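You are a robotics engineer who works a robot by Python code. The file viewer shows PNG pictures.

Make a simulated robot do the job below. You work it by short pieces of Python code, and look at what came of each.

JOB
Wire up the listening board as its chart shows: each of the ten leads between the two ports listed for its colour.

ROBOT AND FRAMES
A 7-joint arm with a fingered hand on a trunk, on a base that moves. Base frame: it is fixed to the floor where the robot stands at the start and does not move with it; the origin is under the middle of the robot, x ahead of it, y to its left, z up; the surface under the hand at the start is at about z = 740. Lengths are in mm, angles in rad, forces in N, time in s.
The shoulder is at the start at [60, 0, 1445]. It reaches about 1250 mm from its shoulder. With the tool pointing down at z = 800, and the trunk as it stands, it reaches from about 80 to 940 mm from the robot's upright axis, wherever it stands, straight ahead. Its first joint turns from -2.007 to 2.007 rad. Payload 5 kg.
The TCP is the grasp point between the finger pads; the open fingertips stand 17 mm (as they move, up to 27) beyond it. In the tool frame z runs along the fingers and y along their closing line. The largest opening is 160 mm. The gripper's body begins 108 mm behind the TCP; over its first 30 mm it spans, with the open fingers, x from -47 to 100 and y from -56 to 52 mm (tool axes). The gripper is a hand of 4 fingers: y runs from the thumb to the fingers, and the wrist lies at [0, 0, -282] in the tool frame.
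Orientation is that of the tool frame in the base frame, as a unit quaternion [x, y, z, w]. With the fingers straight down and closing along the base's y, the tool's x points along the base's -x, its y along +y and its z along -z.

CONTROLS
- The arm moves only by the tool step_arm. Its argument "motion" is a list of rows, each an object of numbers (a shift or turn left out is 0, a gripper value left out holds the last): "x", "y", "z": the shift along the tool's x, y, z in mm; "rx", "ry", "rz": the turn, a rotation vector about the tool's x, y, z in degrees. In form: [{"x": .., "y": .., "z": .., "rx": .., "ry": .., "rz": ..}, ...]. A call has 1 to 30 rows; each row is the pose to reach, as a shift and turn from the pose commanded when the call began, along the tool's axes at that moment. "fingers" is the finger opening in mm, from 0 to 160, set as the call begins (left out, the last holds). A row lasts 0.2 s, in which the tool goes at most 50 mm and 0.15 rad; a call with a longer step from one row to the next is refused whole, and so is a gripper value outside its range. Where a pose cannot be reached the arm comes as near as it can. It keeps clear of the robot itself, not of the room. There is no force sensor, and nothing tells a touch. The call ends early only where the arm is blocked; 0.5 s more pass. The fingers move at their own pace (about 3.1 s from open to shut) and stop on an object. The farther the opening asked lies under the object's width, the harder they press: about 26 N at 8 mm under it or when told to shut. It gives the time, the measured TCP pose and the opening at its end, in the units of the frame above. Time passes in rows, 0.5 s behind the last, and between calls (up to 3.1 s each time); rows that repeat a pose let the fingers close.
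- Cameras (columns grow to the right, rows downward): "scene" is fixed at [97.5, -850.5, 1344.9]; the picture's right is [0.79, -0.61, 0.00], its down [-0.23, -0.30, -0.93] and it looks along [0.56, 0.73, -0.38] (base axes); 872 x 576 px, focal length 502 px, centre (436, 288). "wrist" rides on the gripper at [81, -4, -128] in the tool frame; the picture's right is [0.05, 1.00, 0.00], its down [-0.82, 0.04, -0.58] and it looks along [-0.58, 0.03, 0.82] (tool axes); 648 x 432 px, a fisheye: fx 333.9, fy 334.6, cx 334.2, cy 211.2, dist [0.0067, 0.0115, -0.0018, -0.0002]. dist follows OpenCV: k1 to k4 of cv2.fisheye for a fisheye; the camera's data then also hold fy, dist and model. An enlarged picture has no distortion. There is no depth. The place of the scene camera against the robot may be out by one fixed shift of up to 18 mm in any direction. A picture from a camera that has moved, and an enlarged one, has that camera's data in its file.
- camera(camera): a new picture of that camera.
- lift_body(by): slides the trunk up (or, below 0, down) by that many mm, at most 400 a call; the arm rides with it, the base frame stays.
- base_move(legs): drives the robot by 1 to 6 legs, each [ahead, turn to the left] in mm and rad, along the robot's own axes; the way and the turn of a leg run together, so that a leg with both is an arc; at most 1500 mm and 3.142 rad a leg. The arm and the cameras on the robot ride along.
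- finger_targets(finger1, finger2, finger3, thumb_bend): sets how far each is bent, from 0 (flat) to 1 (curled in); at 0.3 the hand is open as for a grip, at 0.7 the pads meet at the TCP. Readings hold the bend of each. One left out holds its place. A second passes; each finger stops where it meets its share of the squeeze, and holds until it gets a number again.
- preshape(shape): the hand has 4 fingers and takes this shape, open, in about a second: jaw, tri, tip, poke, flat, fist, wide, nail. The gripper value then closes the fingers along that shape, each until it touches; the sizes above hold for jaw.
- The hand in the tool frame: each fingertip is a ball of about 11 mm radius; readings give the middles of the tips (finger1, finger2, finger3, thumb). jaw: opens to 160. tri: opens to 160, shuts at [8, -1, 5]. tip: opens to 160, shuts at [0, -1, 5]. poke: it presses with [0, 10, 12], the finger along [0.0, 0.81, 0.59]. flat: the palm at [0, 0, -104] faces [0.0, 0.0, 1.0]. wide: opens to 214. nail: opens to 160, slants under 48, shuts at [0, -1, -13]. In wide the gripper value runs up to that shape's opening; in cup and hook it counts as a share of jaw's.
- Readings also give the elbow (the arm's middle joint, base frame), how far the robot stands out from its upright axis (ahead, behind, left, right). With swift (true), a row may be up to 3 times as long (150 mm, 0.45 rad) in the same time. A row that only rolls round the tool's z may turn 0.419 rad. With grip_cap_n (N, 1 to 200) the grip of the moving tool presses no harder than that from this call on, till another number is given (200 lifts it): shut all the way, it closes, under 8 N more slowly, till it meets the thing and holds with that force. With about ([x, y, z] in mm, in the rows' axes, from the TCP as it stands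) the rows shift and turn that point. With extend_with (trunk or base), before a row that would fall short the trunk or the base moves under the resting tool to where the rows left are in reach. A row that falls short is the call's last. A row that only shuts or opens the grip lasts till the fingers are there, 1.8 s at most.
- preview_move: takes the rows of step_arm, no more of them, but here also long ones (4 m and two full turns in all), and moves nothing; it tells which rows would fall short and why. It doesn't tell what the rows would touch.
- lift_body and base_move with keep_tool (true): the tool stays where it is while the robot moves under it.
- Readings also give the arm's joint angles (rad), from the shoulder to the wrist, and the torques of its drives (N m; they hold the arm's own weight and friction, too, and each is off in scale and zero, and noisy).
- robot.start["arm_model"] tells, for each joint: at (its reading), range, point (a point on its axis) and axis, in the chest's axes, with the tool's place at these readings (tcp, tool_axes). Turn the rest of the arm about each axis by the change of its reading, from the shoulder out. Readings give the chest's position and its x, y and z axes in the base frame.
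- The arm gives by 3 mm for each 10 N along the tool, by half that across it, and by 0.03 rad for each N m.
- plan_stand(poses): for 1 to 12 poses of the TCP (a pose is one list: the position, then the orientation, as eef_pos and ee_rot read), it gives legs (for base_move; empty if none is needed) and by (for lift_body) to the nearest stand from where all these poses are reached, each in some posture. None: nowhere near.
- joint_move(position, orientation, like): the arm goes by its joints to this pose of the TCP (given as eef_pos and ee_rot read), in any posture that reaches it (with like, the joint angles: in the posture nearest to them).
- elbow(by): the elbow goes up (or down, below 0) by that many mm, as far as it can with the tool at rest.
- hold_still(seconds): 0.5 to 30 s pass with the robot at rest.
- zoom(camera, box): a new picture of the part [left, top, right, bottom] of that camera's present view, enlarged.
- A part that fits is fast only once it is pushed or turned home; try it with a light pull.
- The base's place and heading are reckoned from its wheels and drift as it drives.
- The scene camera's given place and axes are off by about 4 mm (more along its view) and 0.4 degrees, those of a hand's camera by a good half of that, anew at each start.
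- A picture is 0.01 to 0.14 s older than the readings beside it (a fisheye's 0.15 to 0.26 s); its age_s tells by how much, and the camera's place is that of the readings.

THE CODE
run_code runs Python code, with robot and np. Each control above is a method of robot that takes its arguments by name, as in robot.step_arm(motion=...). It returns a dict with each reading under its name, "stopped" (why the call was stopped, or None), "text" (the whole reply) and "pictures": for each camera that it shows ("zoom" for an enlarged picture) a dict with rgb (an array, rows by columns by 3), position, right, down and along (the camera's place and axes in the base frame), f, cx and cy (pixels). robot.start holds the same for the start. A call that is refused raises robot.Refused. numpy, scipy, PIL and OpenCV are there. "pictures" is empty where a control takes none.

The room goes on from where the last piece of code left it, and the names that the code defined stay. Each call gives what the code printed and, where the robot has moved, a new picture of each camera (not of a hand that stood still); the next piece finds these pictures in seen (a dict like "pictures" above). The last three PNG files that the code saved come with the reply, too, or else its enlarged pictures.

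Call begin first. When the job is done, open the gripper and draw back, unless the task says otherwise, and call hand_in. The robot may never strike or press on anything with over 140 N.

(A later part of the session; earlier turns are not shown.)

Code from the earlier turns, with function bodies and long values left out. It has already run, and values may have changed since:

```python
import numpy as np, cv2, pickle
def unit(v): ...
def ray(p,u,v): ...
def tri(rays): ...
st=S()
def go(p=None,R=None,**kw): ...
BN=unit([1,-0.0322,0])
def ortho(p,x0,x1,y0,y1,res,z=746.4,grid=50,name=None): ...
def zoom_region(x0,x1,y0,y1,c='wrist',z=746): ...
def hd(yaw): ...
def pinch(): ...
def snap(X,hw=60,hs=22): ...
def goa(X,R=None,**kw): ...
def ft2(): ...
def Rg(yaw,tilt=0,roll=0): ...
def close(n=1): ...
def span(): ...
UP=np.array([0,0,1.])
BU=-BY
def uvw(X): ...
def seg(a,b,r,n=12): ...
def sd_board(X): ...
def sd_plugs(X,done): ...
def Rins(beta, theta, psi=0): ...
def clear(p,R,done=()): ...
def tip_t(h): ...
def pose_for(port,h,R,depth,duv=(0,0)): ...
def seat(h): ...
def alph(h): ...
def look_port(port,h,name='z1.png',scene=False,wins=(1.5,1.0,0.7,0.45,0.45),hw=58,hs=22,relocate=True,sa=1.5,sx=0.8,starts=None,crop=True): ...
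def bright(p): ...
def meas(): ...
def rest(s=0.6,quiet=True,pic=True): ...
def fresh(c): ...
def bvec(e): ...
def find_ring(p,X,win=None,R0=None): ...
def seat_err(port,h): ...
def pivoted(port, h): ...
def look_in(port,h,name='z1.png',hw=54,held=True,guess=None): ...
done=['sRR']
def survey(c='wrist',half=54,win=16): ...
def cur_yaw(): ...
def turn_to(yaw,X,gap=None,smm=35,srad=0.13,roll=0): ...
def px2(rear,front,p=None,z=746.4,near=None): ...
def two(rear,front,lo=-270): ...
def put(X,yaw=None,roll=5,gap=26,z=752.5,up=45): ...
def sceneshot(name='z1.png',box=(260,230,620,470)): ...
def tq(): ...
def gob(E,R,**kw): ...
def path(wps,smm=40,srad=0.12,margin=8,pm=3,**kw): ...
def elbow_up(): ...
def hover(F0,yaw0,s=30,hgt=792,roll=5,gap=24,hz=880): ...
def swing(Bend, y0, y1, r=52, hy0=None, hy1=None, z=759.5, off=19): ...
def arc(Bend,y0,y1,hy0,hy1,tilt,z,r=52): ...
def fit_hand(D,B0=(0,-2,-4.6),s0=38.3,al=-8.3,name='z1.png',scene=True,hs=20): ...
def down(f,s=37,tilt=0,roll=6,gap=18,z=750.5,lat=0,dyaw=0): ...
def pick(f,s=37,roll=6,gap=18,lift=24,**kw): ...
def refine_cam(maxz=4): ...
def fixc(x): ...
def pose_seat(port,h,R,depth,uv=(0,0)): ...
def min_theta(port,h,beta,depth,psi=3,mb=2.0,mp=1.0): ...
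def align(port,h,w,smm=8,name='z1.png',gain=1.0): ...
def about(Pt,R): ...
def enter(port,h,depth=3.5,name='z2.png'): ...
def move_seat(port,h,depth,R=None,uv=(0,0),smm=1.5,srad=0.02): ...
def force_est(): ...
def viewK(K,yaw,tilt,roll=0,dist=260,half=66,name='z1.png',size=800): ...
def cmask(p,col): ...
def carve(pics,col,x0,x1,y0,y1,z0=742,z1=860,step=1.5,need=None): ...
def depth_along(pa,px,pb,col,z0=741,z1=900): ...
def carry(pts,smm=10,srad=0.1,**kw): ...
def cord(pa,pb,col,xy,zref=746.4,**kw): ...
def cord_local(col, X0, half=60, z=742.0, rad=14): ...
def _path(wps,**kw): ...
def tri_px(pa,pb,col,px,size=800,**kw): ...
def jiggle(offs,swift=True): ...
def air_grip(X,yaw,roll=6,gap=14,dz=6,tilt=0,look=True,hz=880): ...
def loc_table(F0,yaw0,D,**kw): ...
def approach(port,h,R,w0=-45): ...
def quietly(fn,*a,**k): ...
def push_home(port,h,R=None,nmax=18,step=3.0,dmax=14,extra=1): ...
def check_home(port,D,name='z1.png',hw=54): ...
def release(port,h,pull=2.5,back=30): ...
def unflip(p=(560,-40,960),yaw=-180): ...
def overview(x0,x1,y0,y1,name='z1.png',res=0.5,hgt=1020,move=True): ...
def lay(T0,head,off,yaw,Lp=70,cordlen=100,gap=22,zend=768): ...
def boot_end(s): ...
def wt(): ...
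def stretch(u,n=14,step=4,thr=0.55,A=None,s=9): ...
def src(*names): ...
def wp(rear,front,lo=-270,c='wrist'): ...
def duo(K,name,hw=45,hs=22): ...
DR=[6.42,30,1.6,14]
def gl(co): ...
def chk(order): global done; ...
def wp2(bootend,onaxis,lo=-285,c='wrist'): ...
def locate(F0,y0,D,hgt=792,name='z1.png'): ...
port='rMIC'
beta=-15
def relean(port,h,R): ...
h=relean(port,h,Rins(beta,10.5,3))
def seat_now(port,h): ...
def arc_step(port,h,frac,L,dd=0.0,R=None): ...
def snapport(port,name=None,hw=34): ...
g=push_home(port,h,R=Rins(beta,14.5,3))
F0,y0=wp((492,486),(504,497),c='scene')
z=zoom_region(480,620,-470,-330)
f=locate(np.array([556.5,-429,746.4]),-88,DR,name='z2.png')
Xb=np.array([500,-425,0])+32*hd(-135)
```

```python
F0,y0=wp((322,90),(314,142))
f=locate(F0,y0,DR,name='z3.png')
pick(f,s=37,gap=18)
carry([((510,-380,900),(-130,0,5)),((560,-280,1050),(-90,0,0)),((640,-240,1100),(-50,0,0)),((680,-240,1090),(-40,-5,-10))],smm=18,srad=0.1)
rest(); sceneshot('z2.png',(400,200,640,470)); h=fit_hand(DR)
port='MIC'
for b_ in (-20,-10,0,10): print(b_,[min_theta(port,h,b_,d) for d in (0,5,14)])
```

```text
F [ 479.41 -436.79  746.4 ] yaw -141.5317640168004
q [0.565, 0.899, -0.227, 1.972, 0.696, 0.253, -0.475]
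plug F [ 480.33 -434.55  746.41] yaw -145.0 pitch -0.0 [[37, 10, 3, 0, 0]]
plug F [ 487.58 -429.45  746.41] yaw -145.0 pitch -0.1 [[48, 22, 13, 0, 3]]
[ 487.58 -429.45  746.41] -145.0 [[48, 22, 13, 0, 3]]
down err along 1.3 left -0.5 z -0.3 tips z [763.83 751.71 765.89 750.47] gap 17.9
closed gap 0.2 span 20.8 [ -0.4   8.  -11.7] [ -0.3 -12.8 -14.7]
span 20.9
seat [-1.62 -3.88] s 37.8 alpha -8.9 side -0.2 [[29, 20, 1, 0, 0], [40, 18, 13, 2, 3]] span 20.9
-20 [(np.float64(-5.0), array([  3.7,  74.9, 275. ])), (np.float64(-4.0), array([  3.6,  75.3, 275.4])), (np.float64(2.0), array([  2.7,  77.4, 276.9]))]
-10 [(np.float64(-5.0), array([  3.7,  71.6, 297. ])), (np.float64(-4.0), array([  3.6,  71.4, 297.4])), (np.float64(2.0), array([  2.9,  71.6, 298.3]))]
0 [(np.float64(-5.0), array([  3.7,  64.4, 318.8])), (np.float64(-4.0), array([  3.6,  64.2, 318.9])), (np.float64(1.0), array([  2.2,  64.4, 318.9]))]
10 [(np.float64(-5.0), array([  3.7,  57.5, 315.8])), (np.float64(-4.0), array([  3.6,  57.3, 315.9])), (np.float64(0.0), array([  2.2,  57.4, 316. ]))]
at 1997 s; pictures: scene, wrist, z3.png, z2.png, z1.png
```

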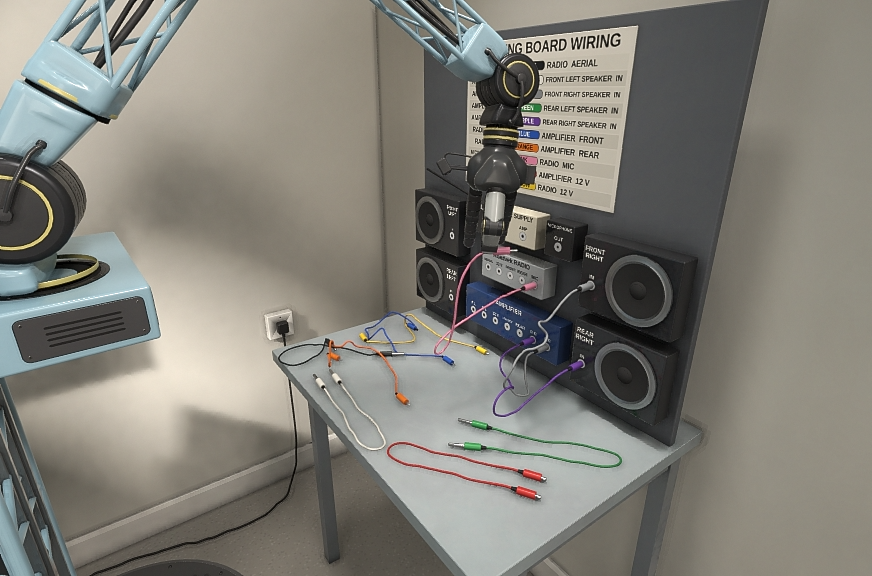

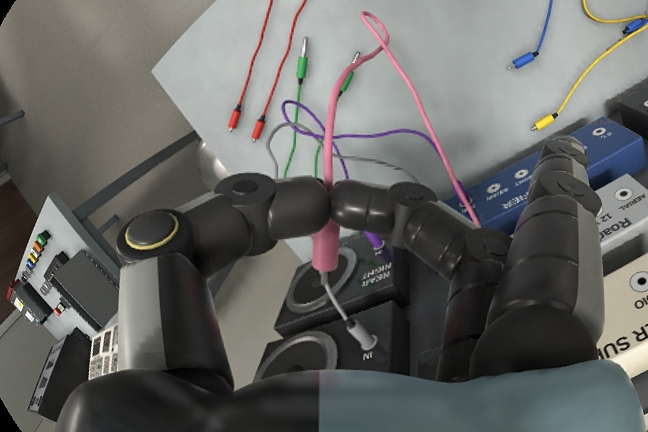

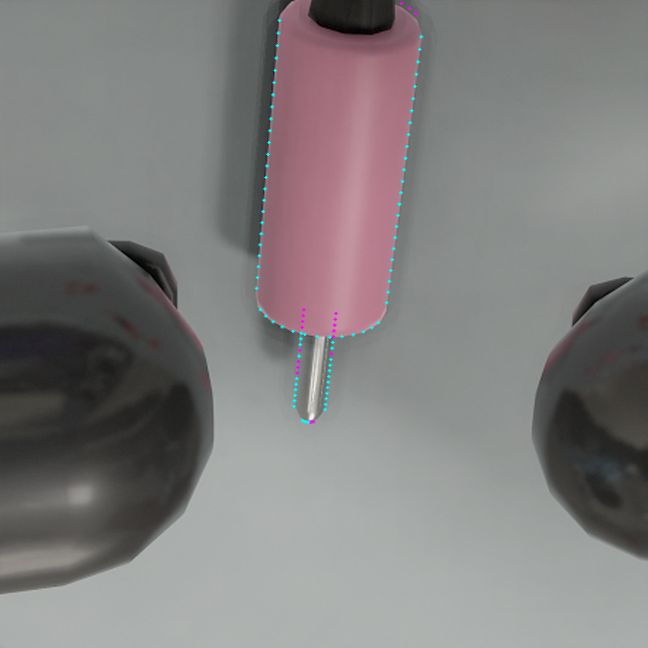

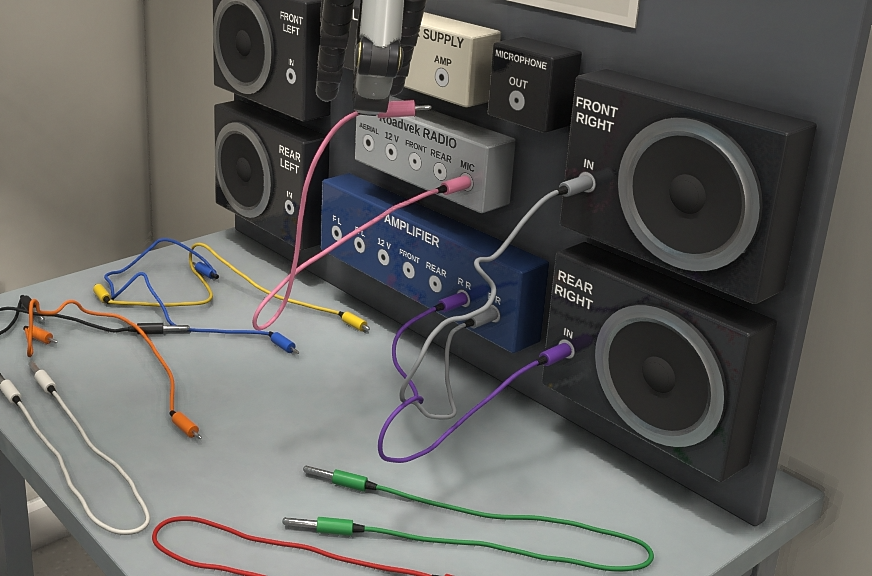

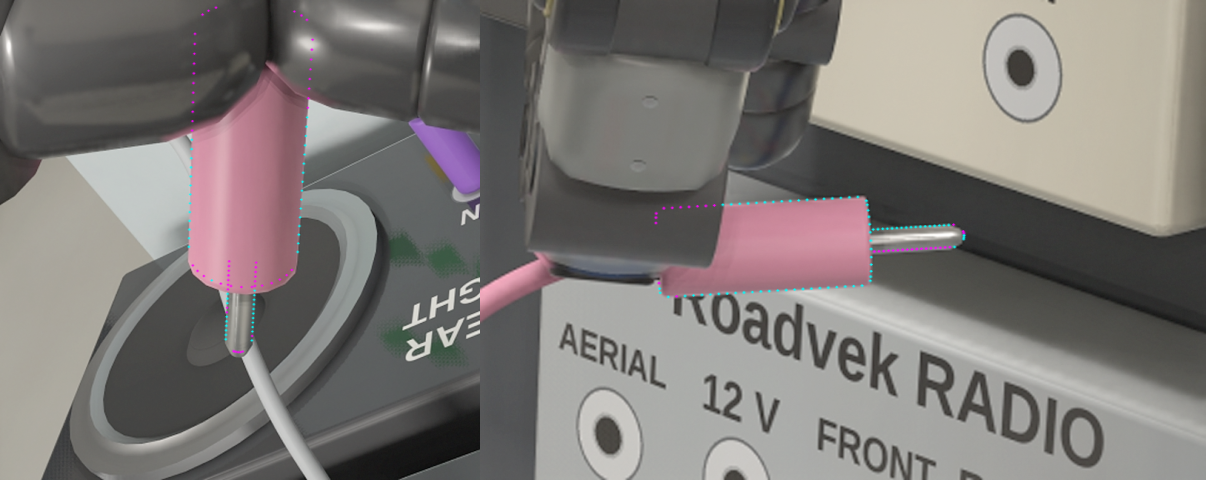

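```python
def approach2(port,h,R,w0=-40,via=None,tol=0.8):
    if via is not None: go(pose_for(port,h,R,via[2])+bvec([via[0],via[1],0]),R,smm=18,srad=0.1,quiet=True,margin=3,pm=1)
    go(pose_for(port,h,R,w0),R,smm=15,srad=0.1,quiet=True,margin=3,pm=1); rest(); h0=look_port(port,h,name=None,sa=0.5); g=h0
    for i,w in enumerate((-12,-3.5,-3.5,-3.5,-3.5)):
        if i>1 and np.hypot(*g['e'][:2])<tol and abs(g['e'][2]+3.5)<1.3: break
        d=bvec(np.array([0,0,w])-g['e'])*(1 if i<2 else 0.8); go(st.p+d,smm=8 if i==0 else 4,quiet=True,margin=1.0,pm=0); rest()
        g=look_port(port,h0,name='z1.png',sa=0.25,sx=0.4)
    g['h0']=h0; return g
def enter2(port,h,depth=3.2,name='z2.png'):
    a=h['a']; L=(depth-h['e'][2])/(a@BN); t0=np.array(st.last['joint torques'])
    e0=h['e']+np.array([a@BU,a@UP,a@BN])*(1.2-h['e'][2])/(a@BN)
    go(st.p-bvec([e0[0],e0[1],0])*0.9,smm=1.5,quiet=True,margin=-1.5,pm=0)
    go(st.p+a*L,smm=1.5,quiet=True,margin=-1.5,pm=0); rest(); g=look_port(port,h['h0'],name=name,sa=0.25,sx=0.4); dt=np.array(st.last['joint torques'])-t0
    g['tq']=np.hypot(dt[4],dt[5]); print('wrist torque change %.1f'%g['tq'],'clear %.1f'%clear(*meas(),done)[0]); return g
beta=-10
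h=approach2(port,h,Rins(beta,-2.5,3)); g=enter2(port,h)
```

```text
ring 17.81/120 tip-port u,v,w [ -0.09   0.5  -40.89] axis u,v deg [-3.81  6.07] | seat [-1.66 -3.9 ] s 38.7 alpha -9.0 side -0.0 shift [-0.05 -0.06  0.15] [[30, 26, 13, 0, 3]] span 20.9
ring 17.57/120 tip-port u,v,w [  1.15  -1.74 -12.1 ] axis u,v deg [-3.7   6.13] | seat [-1.54 -3.91] s 38.7 alpha -9.0 side -0.2 shift [-0.57 -1.36 -0.84] [[30, 24, 13, 0, 5]] span 20.9
ring 17.67/112 tip-port u,v,w [-0.87  0.66 -2.68] axis u,v deg [-3.91  6.06] | seat [-1.63 -3.91] s 38.7 alpha -9.0 side -0.0 shift [-0.13 -0.56 -0.49] [[30, 19, 12, 0, 5]] span 20.9
ring 17.68/114 tip-port u,v,w [ 0.97  0.56 -3.83] axis u,v deg [-3.63  6.16] | seat [-1.53 -3.91] s 38.7 alpha -9.1 side -0.2 shift [-0.34 -1.64 -0.44] [[30, 20, 13, 0, 3]] span 20.9
ring 17.70/113 tip-port u,v,w [-0.66  0.15 -3.96] axis u,v deg [-3.81  6.17] | seat [-1.66 -3.91] s 38.7 alpha -9.0 side -0.0 shift [-0.79 -1.54 -0.34] [[30, 19, 13, 0, 4]] span 20.9
ring 17.62/110 tip-port u,v,w [-0.05 -0.37  2.67] axis u,v deg [-4.08  6.1 ] | seat [-1.62 -3.92] s 38.8 alpha -9.1 side 0.2 shift [ 0.41 -0.6  -0.69] [[30, 23, 13, 0, 4]] span 20.9
wrist torque change 0.1 clear 8.5
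at 2008 s; pictures: scene, wrist, z1.png, z2.png
```

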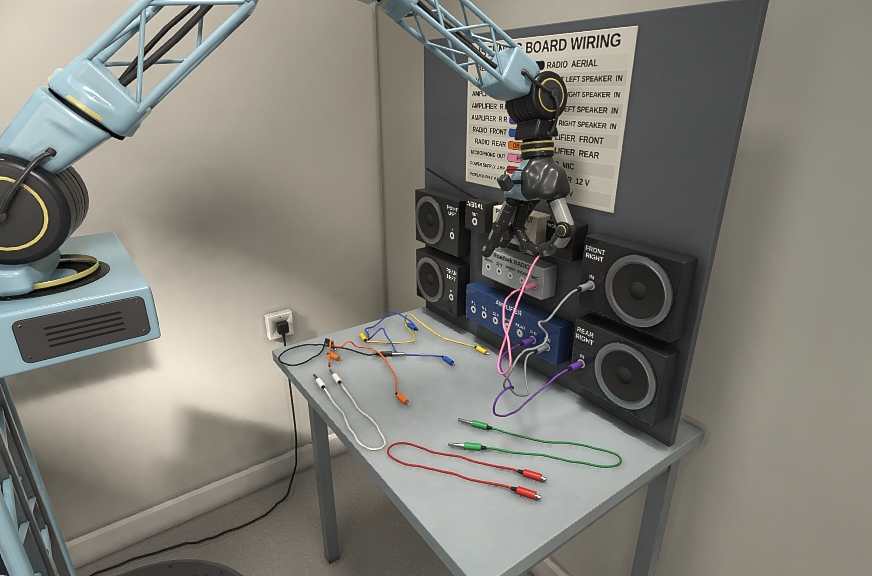

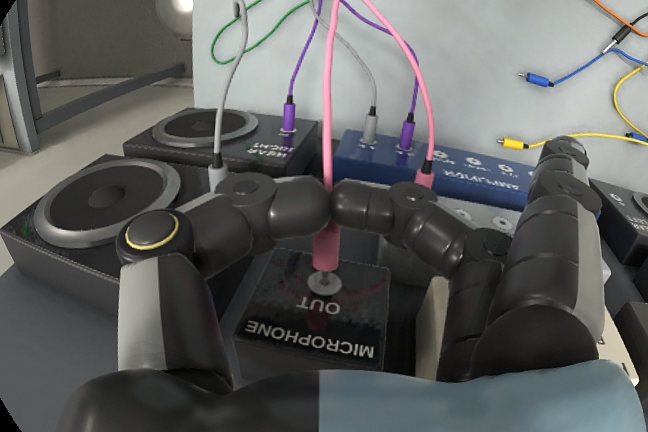

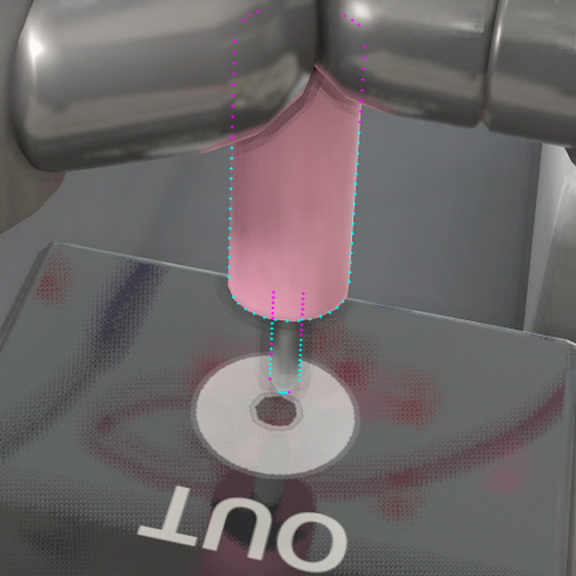

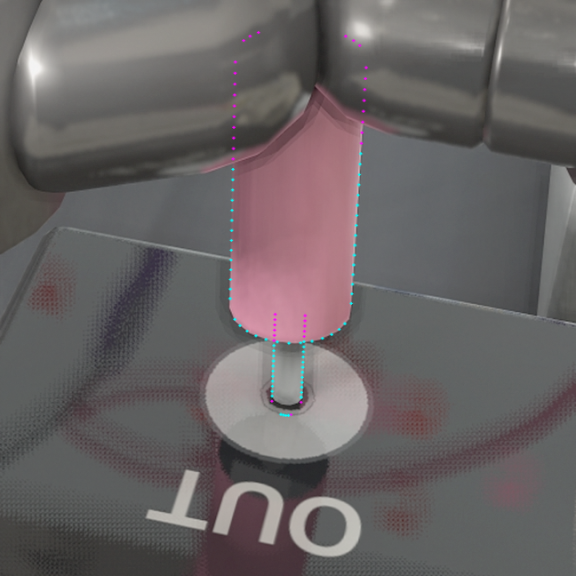

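```python
def square(port,h,R=None,dd=3.0):
    B,s=seat(h); L=s+h['D'][3]-2; e=seat_now(port,h); n=max(1,int(np.ceil(np.hypot(*e[:2])/7)))
    for i in range(n):
        arc_step(port,h,1-1/(n-i),L,dd=dd/n if n>1 else dd,R=R if i==n-1 else None)
    return look_in(port,h,name='z3.png')
def finish(port,h,beta,th0,th1):
    g=square(port,h,R=Rins(beta,th0,3))
    if g['gapw']>h['D'][3]-3.5: print('not in'); return None
    g=push_home(port,h,R=Rins(beta,th1,3))
    if g['ok']:
        r=release(port,h); done.append(port)
    print(done); return g
h=g; g=finish(port,h,beta,0,4)
```

```text
seat [  1.98  -4.7  -49.21] clear 7.7 [-2.36, -45.98, 2.07, -15.53, -0.16, -0.73, -0.34] defl [-2.51 -0.62 -2.23] span 20.9
seat [  0.41   0.56 -46.05] clear 7.5 [-1.74, -46.69, 2.31, -16.06, -0.25, -0.91, -0.18] defl [-0.61 -1.08 -1.67] span 21.0
ring 89 body gap 7.0 axis u,v deg [-1.25  0.06] seat u,v,w [  0.89  -0.13 -45.36] s 38.3 [[28, 0, 13, 0, 0]] span 21.0
start gap 7.2 axis [ 0.69 -1.37] [[28, 0, 13, 0, 0]]
gap 6.4 give 2.1 seat [  0.06   0.61 -45.62] tq 1.6 clear [11.5 71.6] inl [27, 13] span 21.0
gap 5.1 give 3.8 seat [ -0.2    0.88 -44.37] tq 2.5 clear [10.1 72.4] inl [27, 13] span 21.0
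gap 1.6 give 2.1 seat [  0.17  -0.79 -39.68] tq 2.9 clear [ 5.5 72.3] inl [27, 13] span 21.0
gap -0.2 give 4.1 seat [ -0.25   0.4  -38.76] tq 3.2 clear [ 4.2 72.3] inl [26, 13] span 21.0
gap -0.2 give 6.0 seat [  0.08   0.65 -38.65] tq 4.9 clear [ 4.1 72.3] inl [26, 13] span 21.0
light pull: tq 1.7 gap -0.2
MIC ring 88 gap 0.01 [[48, 0, 12, 0, 0]]
['sRR', 'aFR', 'aRR', 'sFR', 'rMIC', 'MIC']
at 2026 s; pictures: scene, wrist, z3.png, z1.png
```

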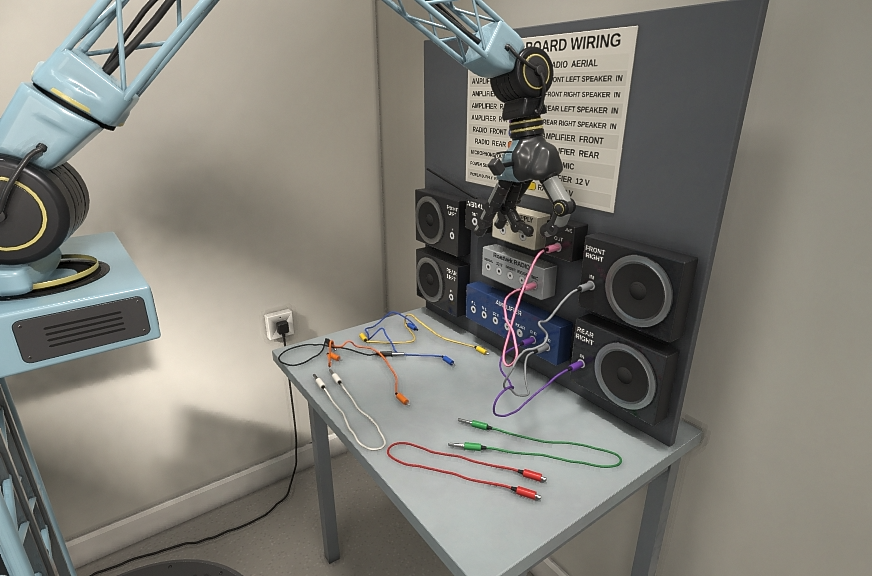

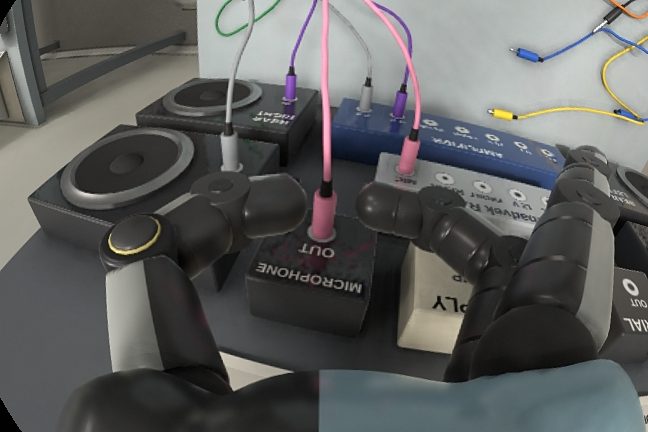

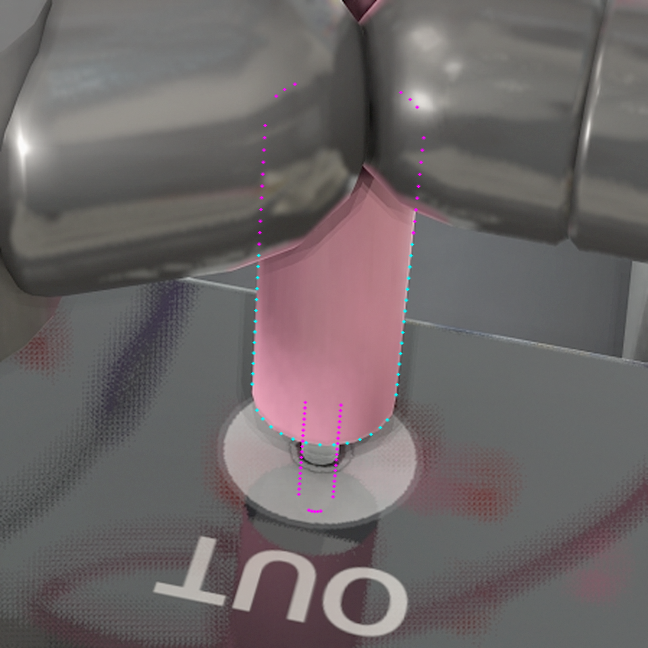

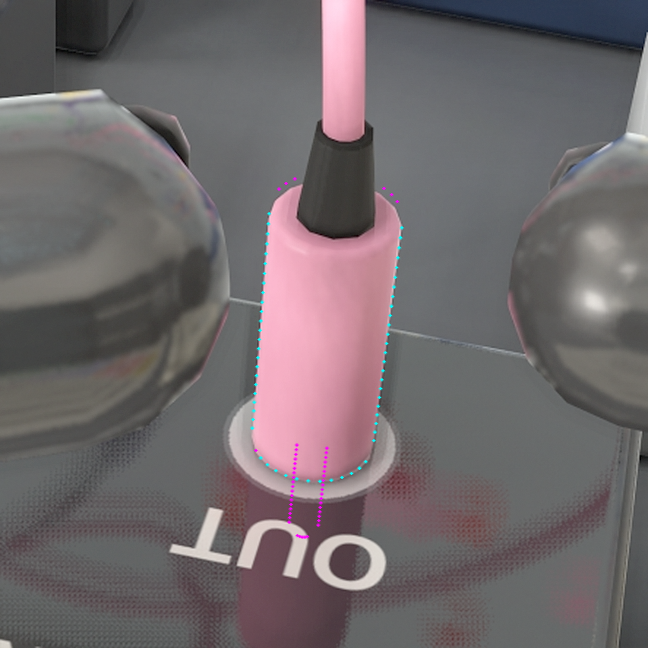

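```python
go(st.p+[-60,60,30],quiet=True); go(st.p+[-110,50,-60],quiet=True)
f=locate(np.array([581,-118,746.4]),-90,DR)
```

```text
q [0.173, 0.833, -0.002, 2.168, 0.314, 0.058, -0.487]
plug F [ 580.02 -118.45  746.38] yaw -92.1 pitch -0.1 [[48, 15, 13, 1, 5]]
[ 580.02 -118.45  746.38] -92.1 [[48, 15, 13, 1, 5]]
at 2035 s; pictures: scene, wrist, z1.png
```

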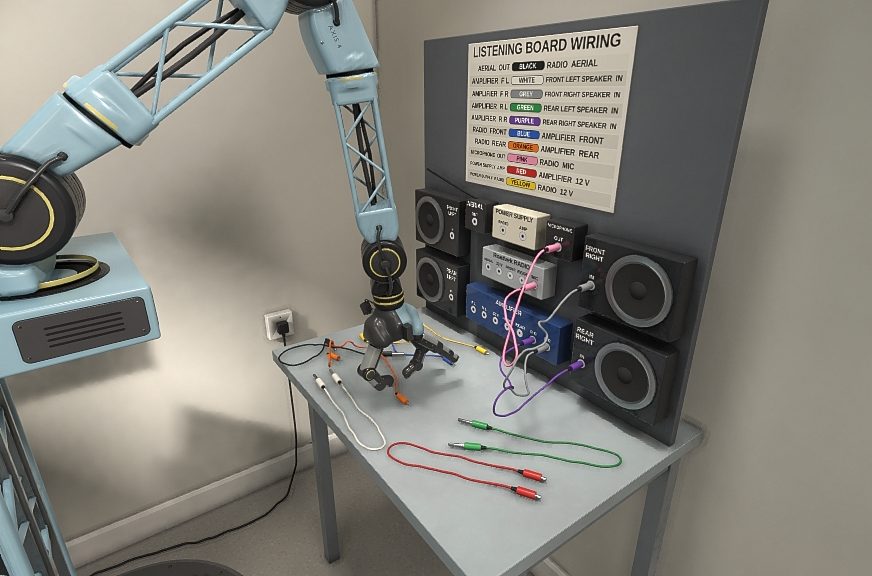

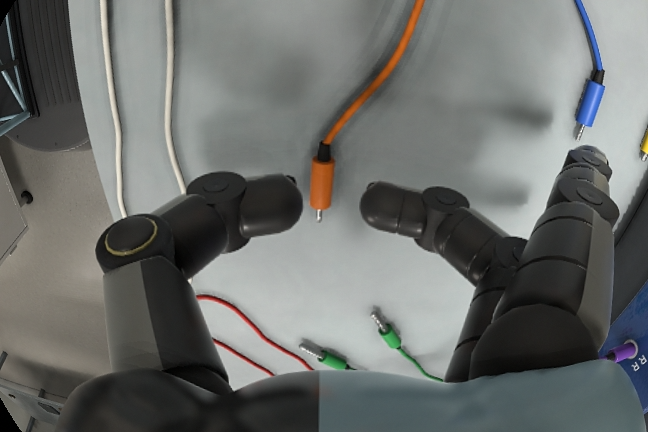

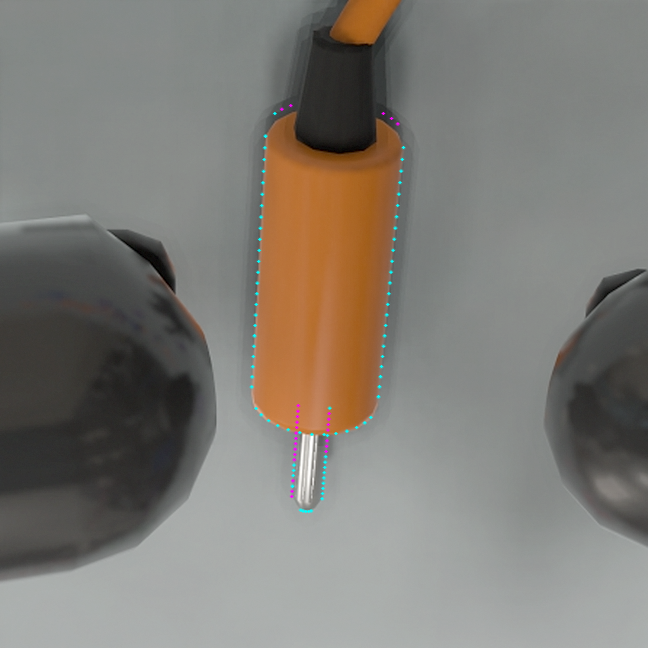

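```python
pick(f,s=37,gap=18)
carry([((585,-60,900),(-90,0,5)),((580,10,1100),(-80,0,0)),((580,40,1200),(-70,0,0))],smm=18,srad=0.1); rest(); sceneshot('z2.png',(270,200,500,420))
carry([((580,40,1310),(-60,0,0))],smm=12); rest(1.5); sceneshot('z1.png',(270,100,570,420)); print(span())
```

```text
down err along 0.4 left -0.4 z 0.4 tips z [767.13 752.78 766.4  750.52] gap 18.5
closed gap 0.1 span 19.3 [  0.4   6.4 -12.6] [  0.2 -12.9 -14.4]
span 19.3
19.3
at 2054 s; pictures: scene, wrist, z2.png, z1.png
```

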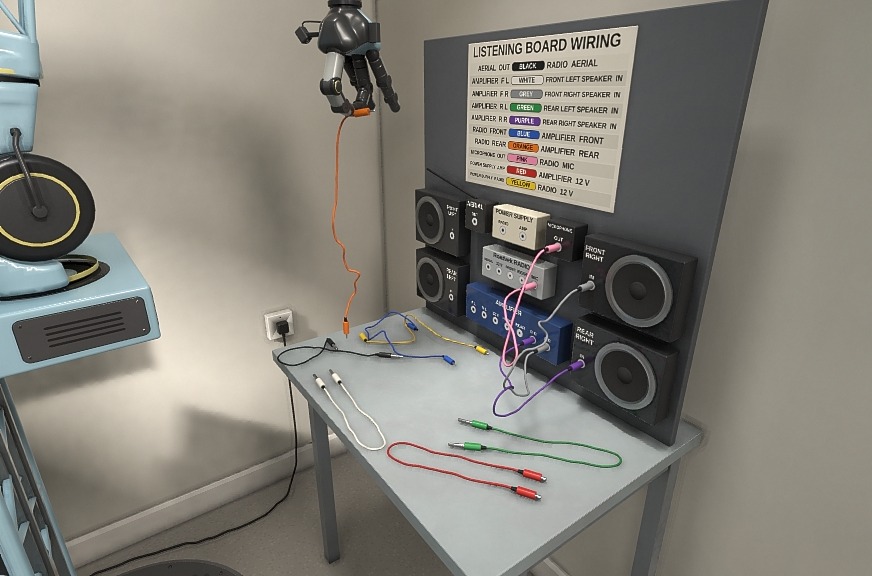

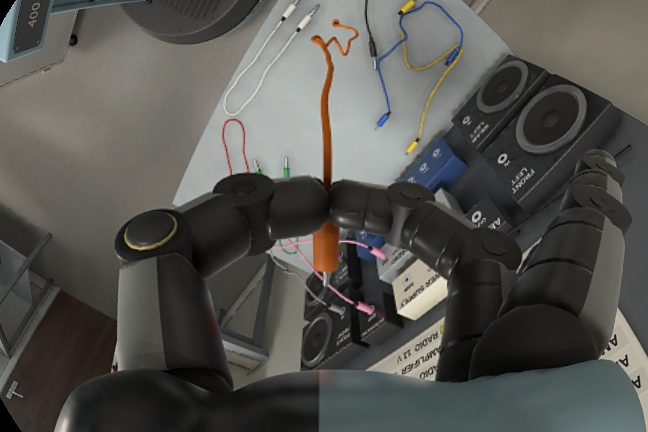

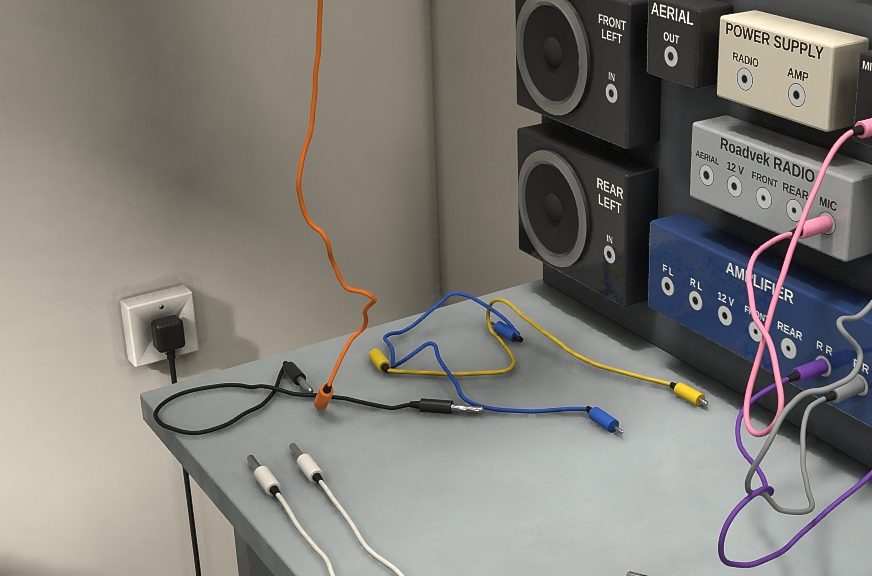

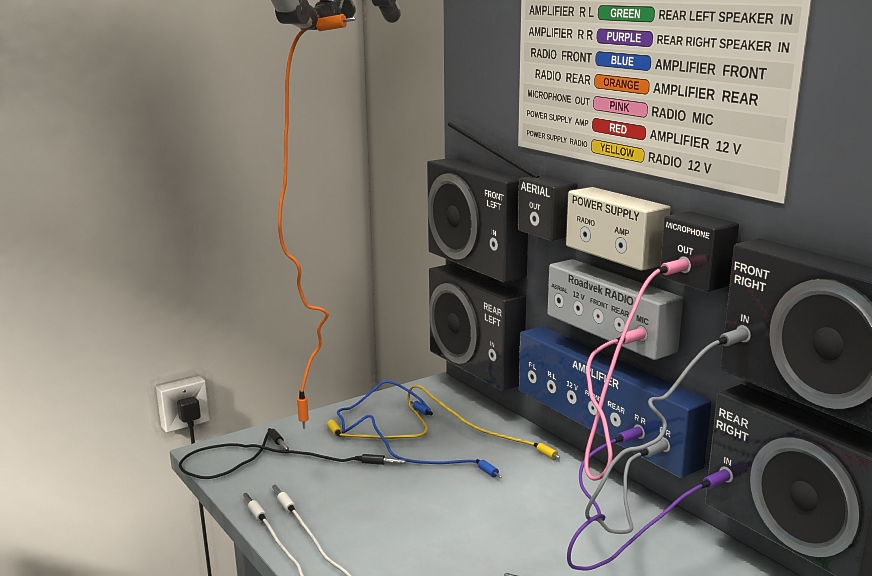

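```python
sc,wr=seen['scene'],seen['wrist']
T1=tri([ray(sc,346,338),ray(wr,336,22)]); print(T1); T1=T1[0]; Xp=pinch(); L1=Xp[2]-T1[2]; offt=meas()[1].T@((T1-Xp)*[1,1,0]); print(L1,offt)
def trail(tip,end,L1,offt,r0,r1,n=7,drag=12):
    # touch the hanging plug down at tip, then go on an arc to the pinch position end
    S=np.array([tip[0],tip[1],740+L1])-Rg(*r0)@offt*[1,1,0]
    carry([(S+[0,0,max(30,pinch()[2]-S[2])],r0)],smm=18,srad=0.08); carry([(S+[0,0,10],r0)],smm=10); rest(1.5,pic=False)
    Cc=np.array([S[0],S[1],740.]); v=np.array(end,float)-Cc; L2=np.linalg.norm(v); a2=np.arccos(v[2]/L2); uu=unit(v*[1,1,0]); pts=[]
    for i in range(1,n+1):
        t=(i/n)**1.3; an=a2*t; Lr=L1+(L2-L1)*t**1.5-4
        pts.append((Cc+uu*Lr*np.sin(an)+[0,0,Lr*np.cos(an)],tuple(np.array(r0)+(np.array(r1)-np.array(r0))*t)))
    pts[-1]=(np.array(end,float),r1); carry(pts,smm=16,srad=0.08); rest()
trail((462,-468),(660,-120,940),L1,offt,(-20,0,0),(-30,-5,-10))
sceneshot('z2.png',(380,260,640,560)); h=fit_hand(DR)
```

```text
(array([556.48,  84.09, 808.1 ]), [0.10128356758608036, 0.10128356758619365])
500.3807232298533 [49.11  2.11  0.03]
seat [-2.36 -4.39] s 38.7 alpha -8.9 side 1.8 [[30, 24, 9, 0, 5], [35, 18, 13, 0, 3]] span 19.3
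at 2073 s; pictures: scene, wrist, z2.png, z1.png
```

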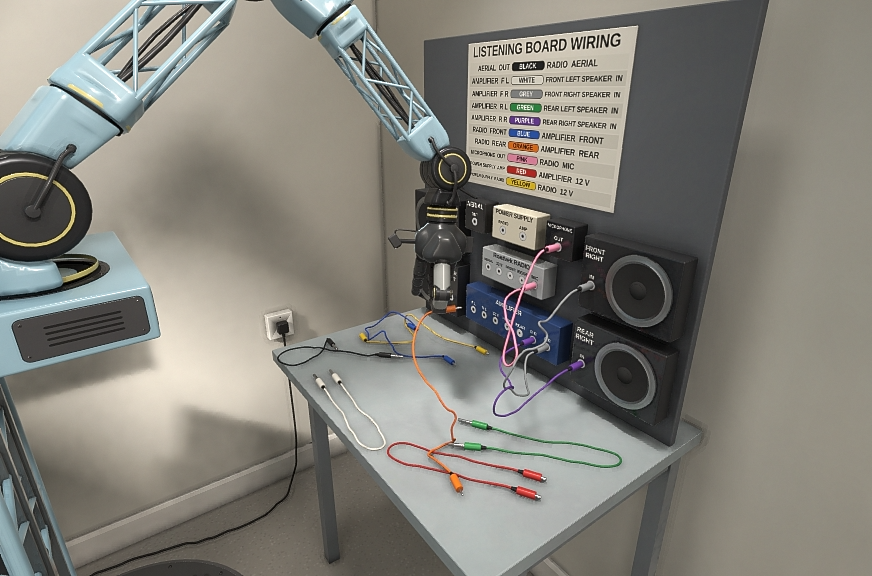

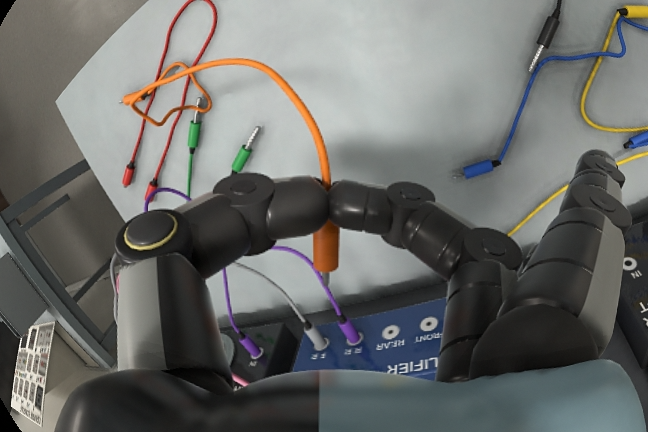

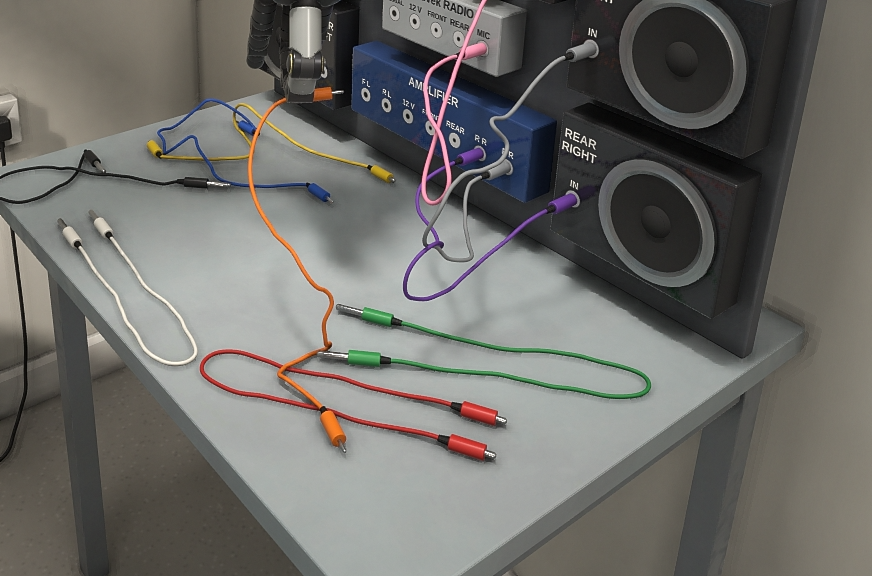

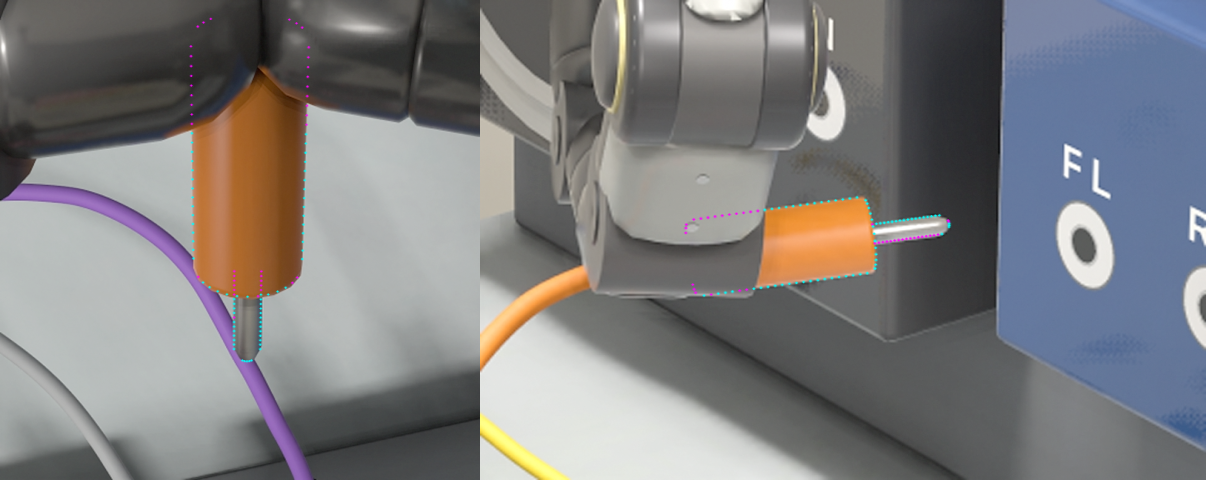

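```python
port='aREAR'; beta=-32
print([min_theta(port,h,beta,d) for d in (0,5,14)])
th=float(min_theta(port,h,beta,5)[0])+1.5
h=approach2(port,h,Rins(beta,th,3),w0=-28,via=(-70,10,-35))
```

```text
[(np.float64(7.0), array([ 3.1, 19.6, 29.1])), (np.float64(9.0), array([ 2.7, 18.5, 28. ])), (np.float64(13.0), array([ 2.9, 17.9, 25.7]))]
ring 17.91/118 tip-port u,v,w [  0.54  -1.   -28.93] axis u,v deg [-13.91  13.41] | seat [-2.57 -4.4 ] s 38.9 alpha -8.8 side 2.1 shift [0.14 0.64 0.78] [[31, 13, 12, 0, 5]] span 19.3
ring 17.79/113 tip-port u,v,w [  0.53   0.07 -11.72] axis u,v deg [-13.93  13.4 ] | seat [-2.63 -4.4 ] s 38.9 alpha -8.7 side 2.1 shift [-1.08 -0.91  0.04] [[31, 13, 12, 0, 3]] span 19.3
ring 17.89/112 tip-port u,v,w [-0.65  0.3  -4.06] axis u,v deg [-13.69  13.4 ] | seat [-2.5  -4.41] s 38.9 alpha -8.7 side 1.8 shift [ 0.36 -0.11  0.6 ] [[31, 21, 13, 0, 5]] span 19.3
at 2081 s; pictures: scene, wrist, z1.png
```

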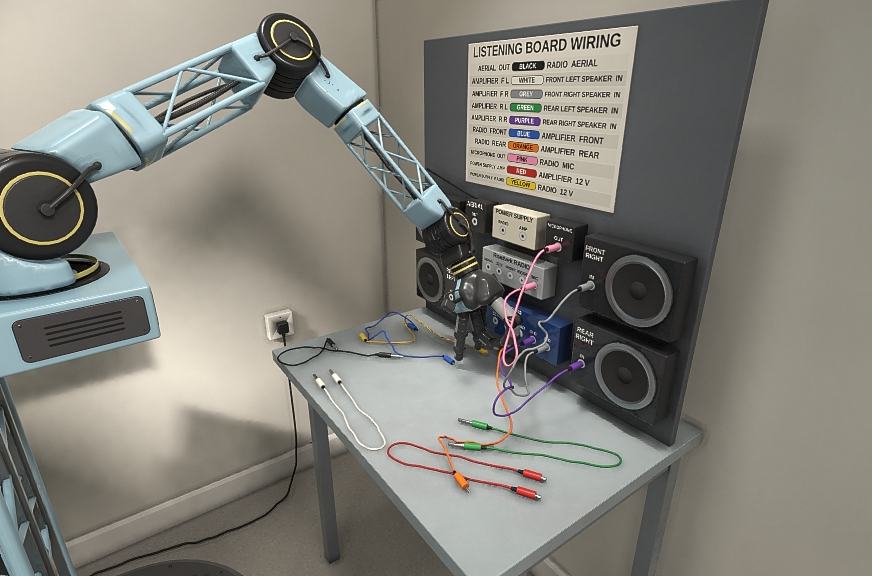

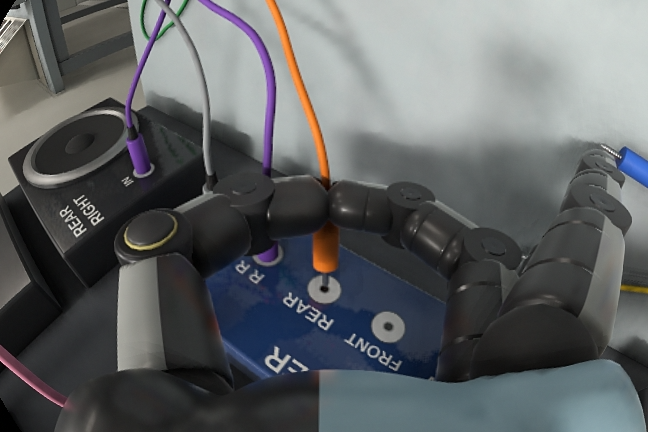

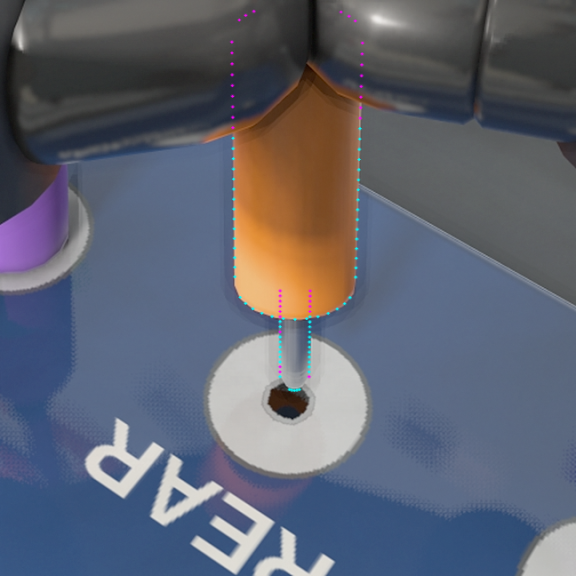

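```python
g=enter2(port,h); snapport(port,'z1.png');
```

```text
ring 17.77/102 tip-port u,v,w [-0.41  0.48  1.93] axis u,v deg [-14.23  13.12] | seat [-2.56 -4.4 ] s 38.8 alpha -8.8 side 2.4 shift [ 0.13 -0.93 -0.07] [[30, 25, 12, 0, 5]] span 19.3
wrist torque change 0.4 clear 5.6
at 2083 s; pictures: scene, wrist, z2.png, z1.png
```

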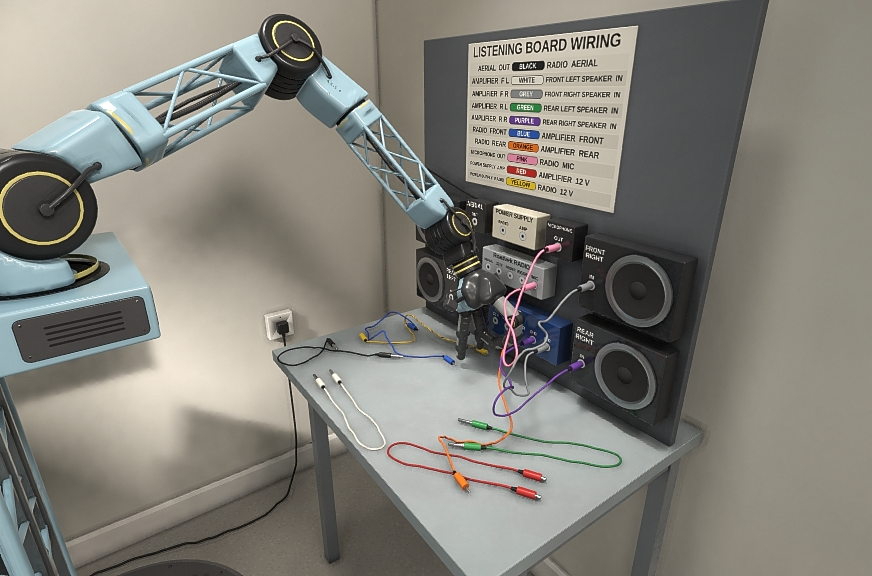

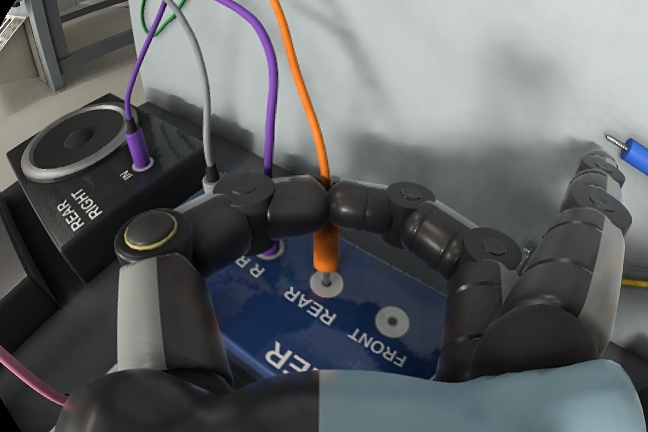

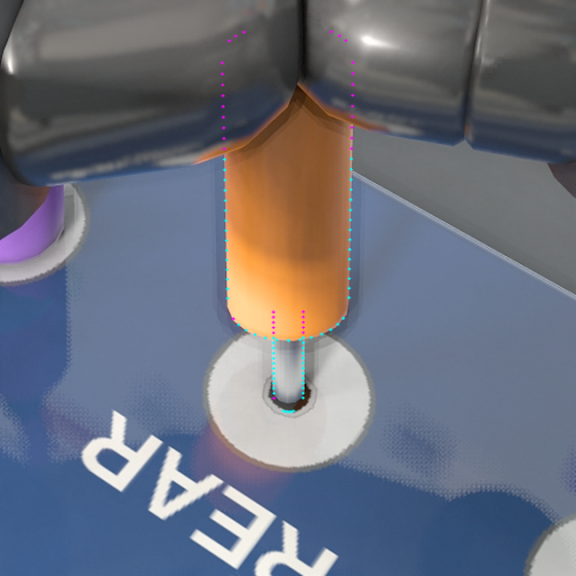

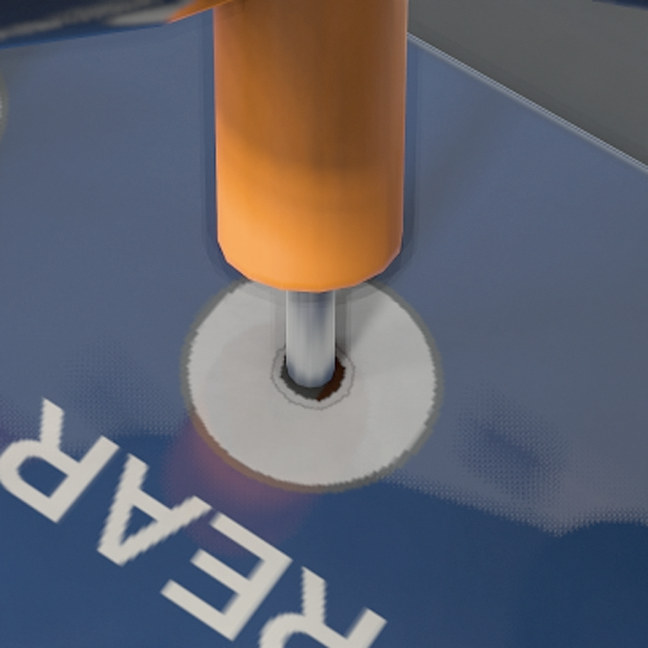

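```python
h=g; go(st.p+h['a']*1.5,smm=1.5,quiet=True,margin=-2,pm=0)
g=finish(port,h,beta,12,14.5)
```

```text
seat [ 10.74  -9.84 -48.5 ] clear 5.3 [-3.63, -47.46, -8.48, -12.01, -0.61, -1.75, -0.13] defl [-4.25 -2.64 -2.19] span 20.0
seat [  6.55  -5.14 -46.59] clear 3.1 [-4.77, -49.07, -8.19, -11.08, -0.55, -1.89, -0.26] defl [-1.77 -3.89 -2.41] span 20.0
seat [ -1.45   0.8  -46.54] clear 7.2 [-4.32, -46.12, -8.5, -9.86, -0.58, -0.98, -0.23] defl [-1.99 -2.43 -1.62] span 21.6
ring 84 body gap 6.7 axis u,v deg [ 1.96 -1.1 ] seat u,v,w [ -1.53   0.94 -46.48] s 39.8 [[22, 0, 13, 0, 0]] span 21.6
start gap 6.2 axis [ 0.5  -1.08] [[22, 0, 13, 0, 0]]
gap 5.4 give 2.2 seat [ -0.19  -0.34 -45.33] tq 1.2 clear [12.  17.2] inl [23, 12] span 21.6
gap 3.7 give 2.4 seat [  0.27  -0.48 -42.79] tq 1.7 clear [ 9.2 18.9] inl [21, 11] span 21.6
gap 0.5 give 2.3 seat [  0.18  -0.1  -39.7 ] tq 1.6 clear [ 5.9 18.3] inl [21, 13] span 21.6
gap -0.3 give 3.8 seat [ -0.04   0.4  -39.16] tq 2.5 clear [ 5.4 19.2] inl [21, 13] span 21.6
light pull: tq 1.3 gap -0.2
aREAR ring 68 gap -0.10 [[44, 0, 12, 0, 0]]
['sRR', 'aFR', 'aRR', 'sFR', 'rMIC', 'MIC', 'aREAR']
at 2103 s; pictures: scene, wrist, z3.png, z1.png
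```

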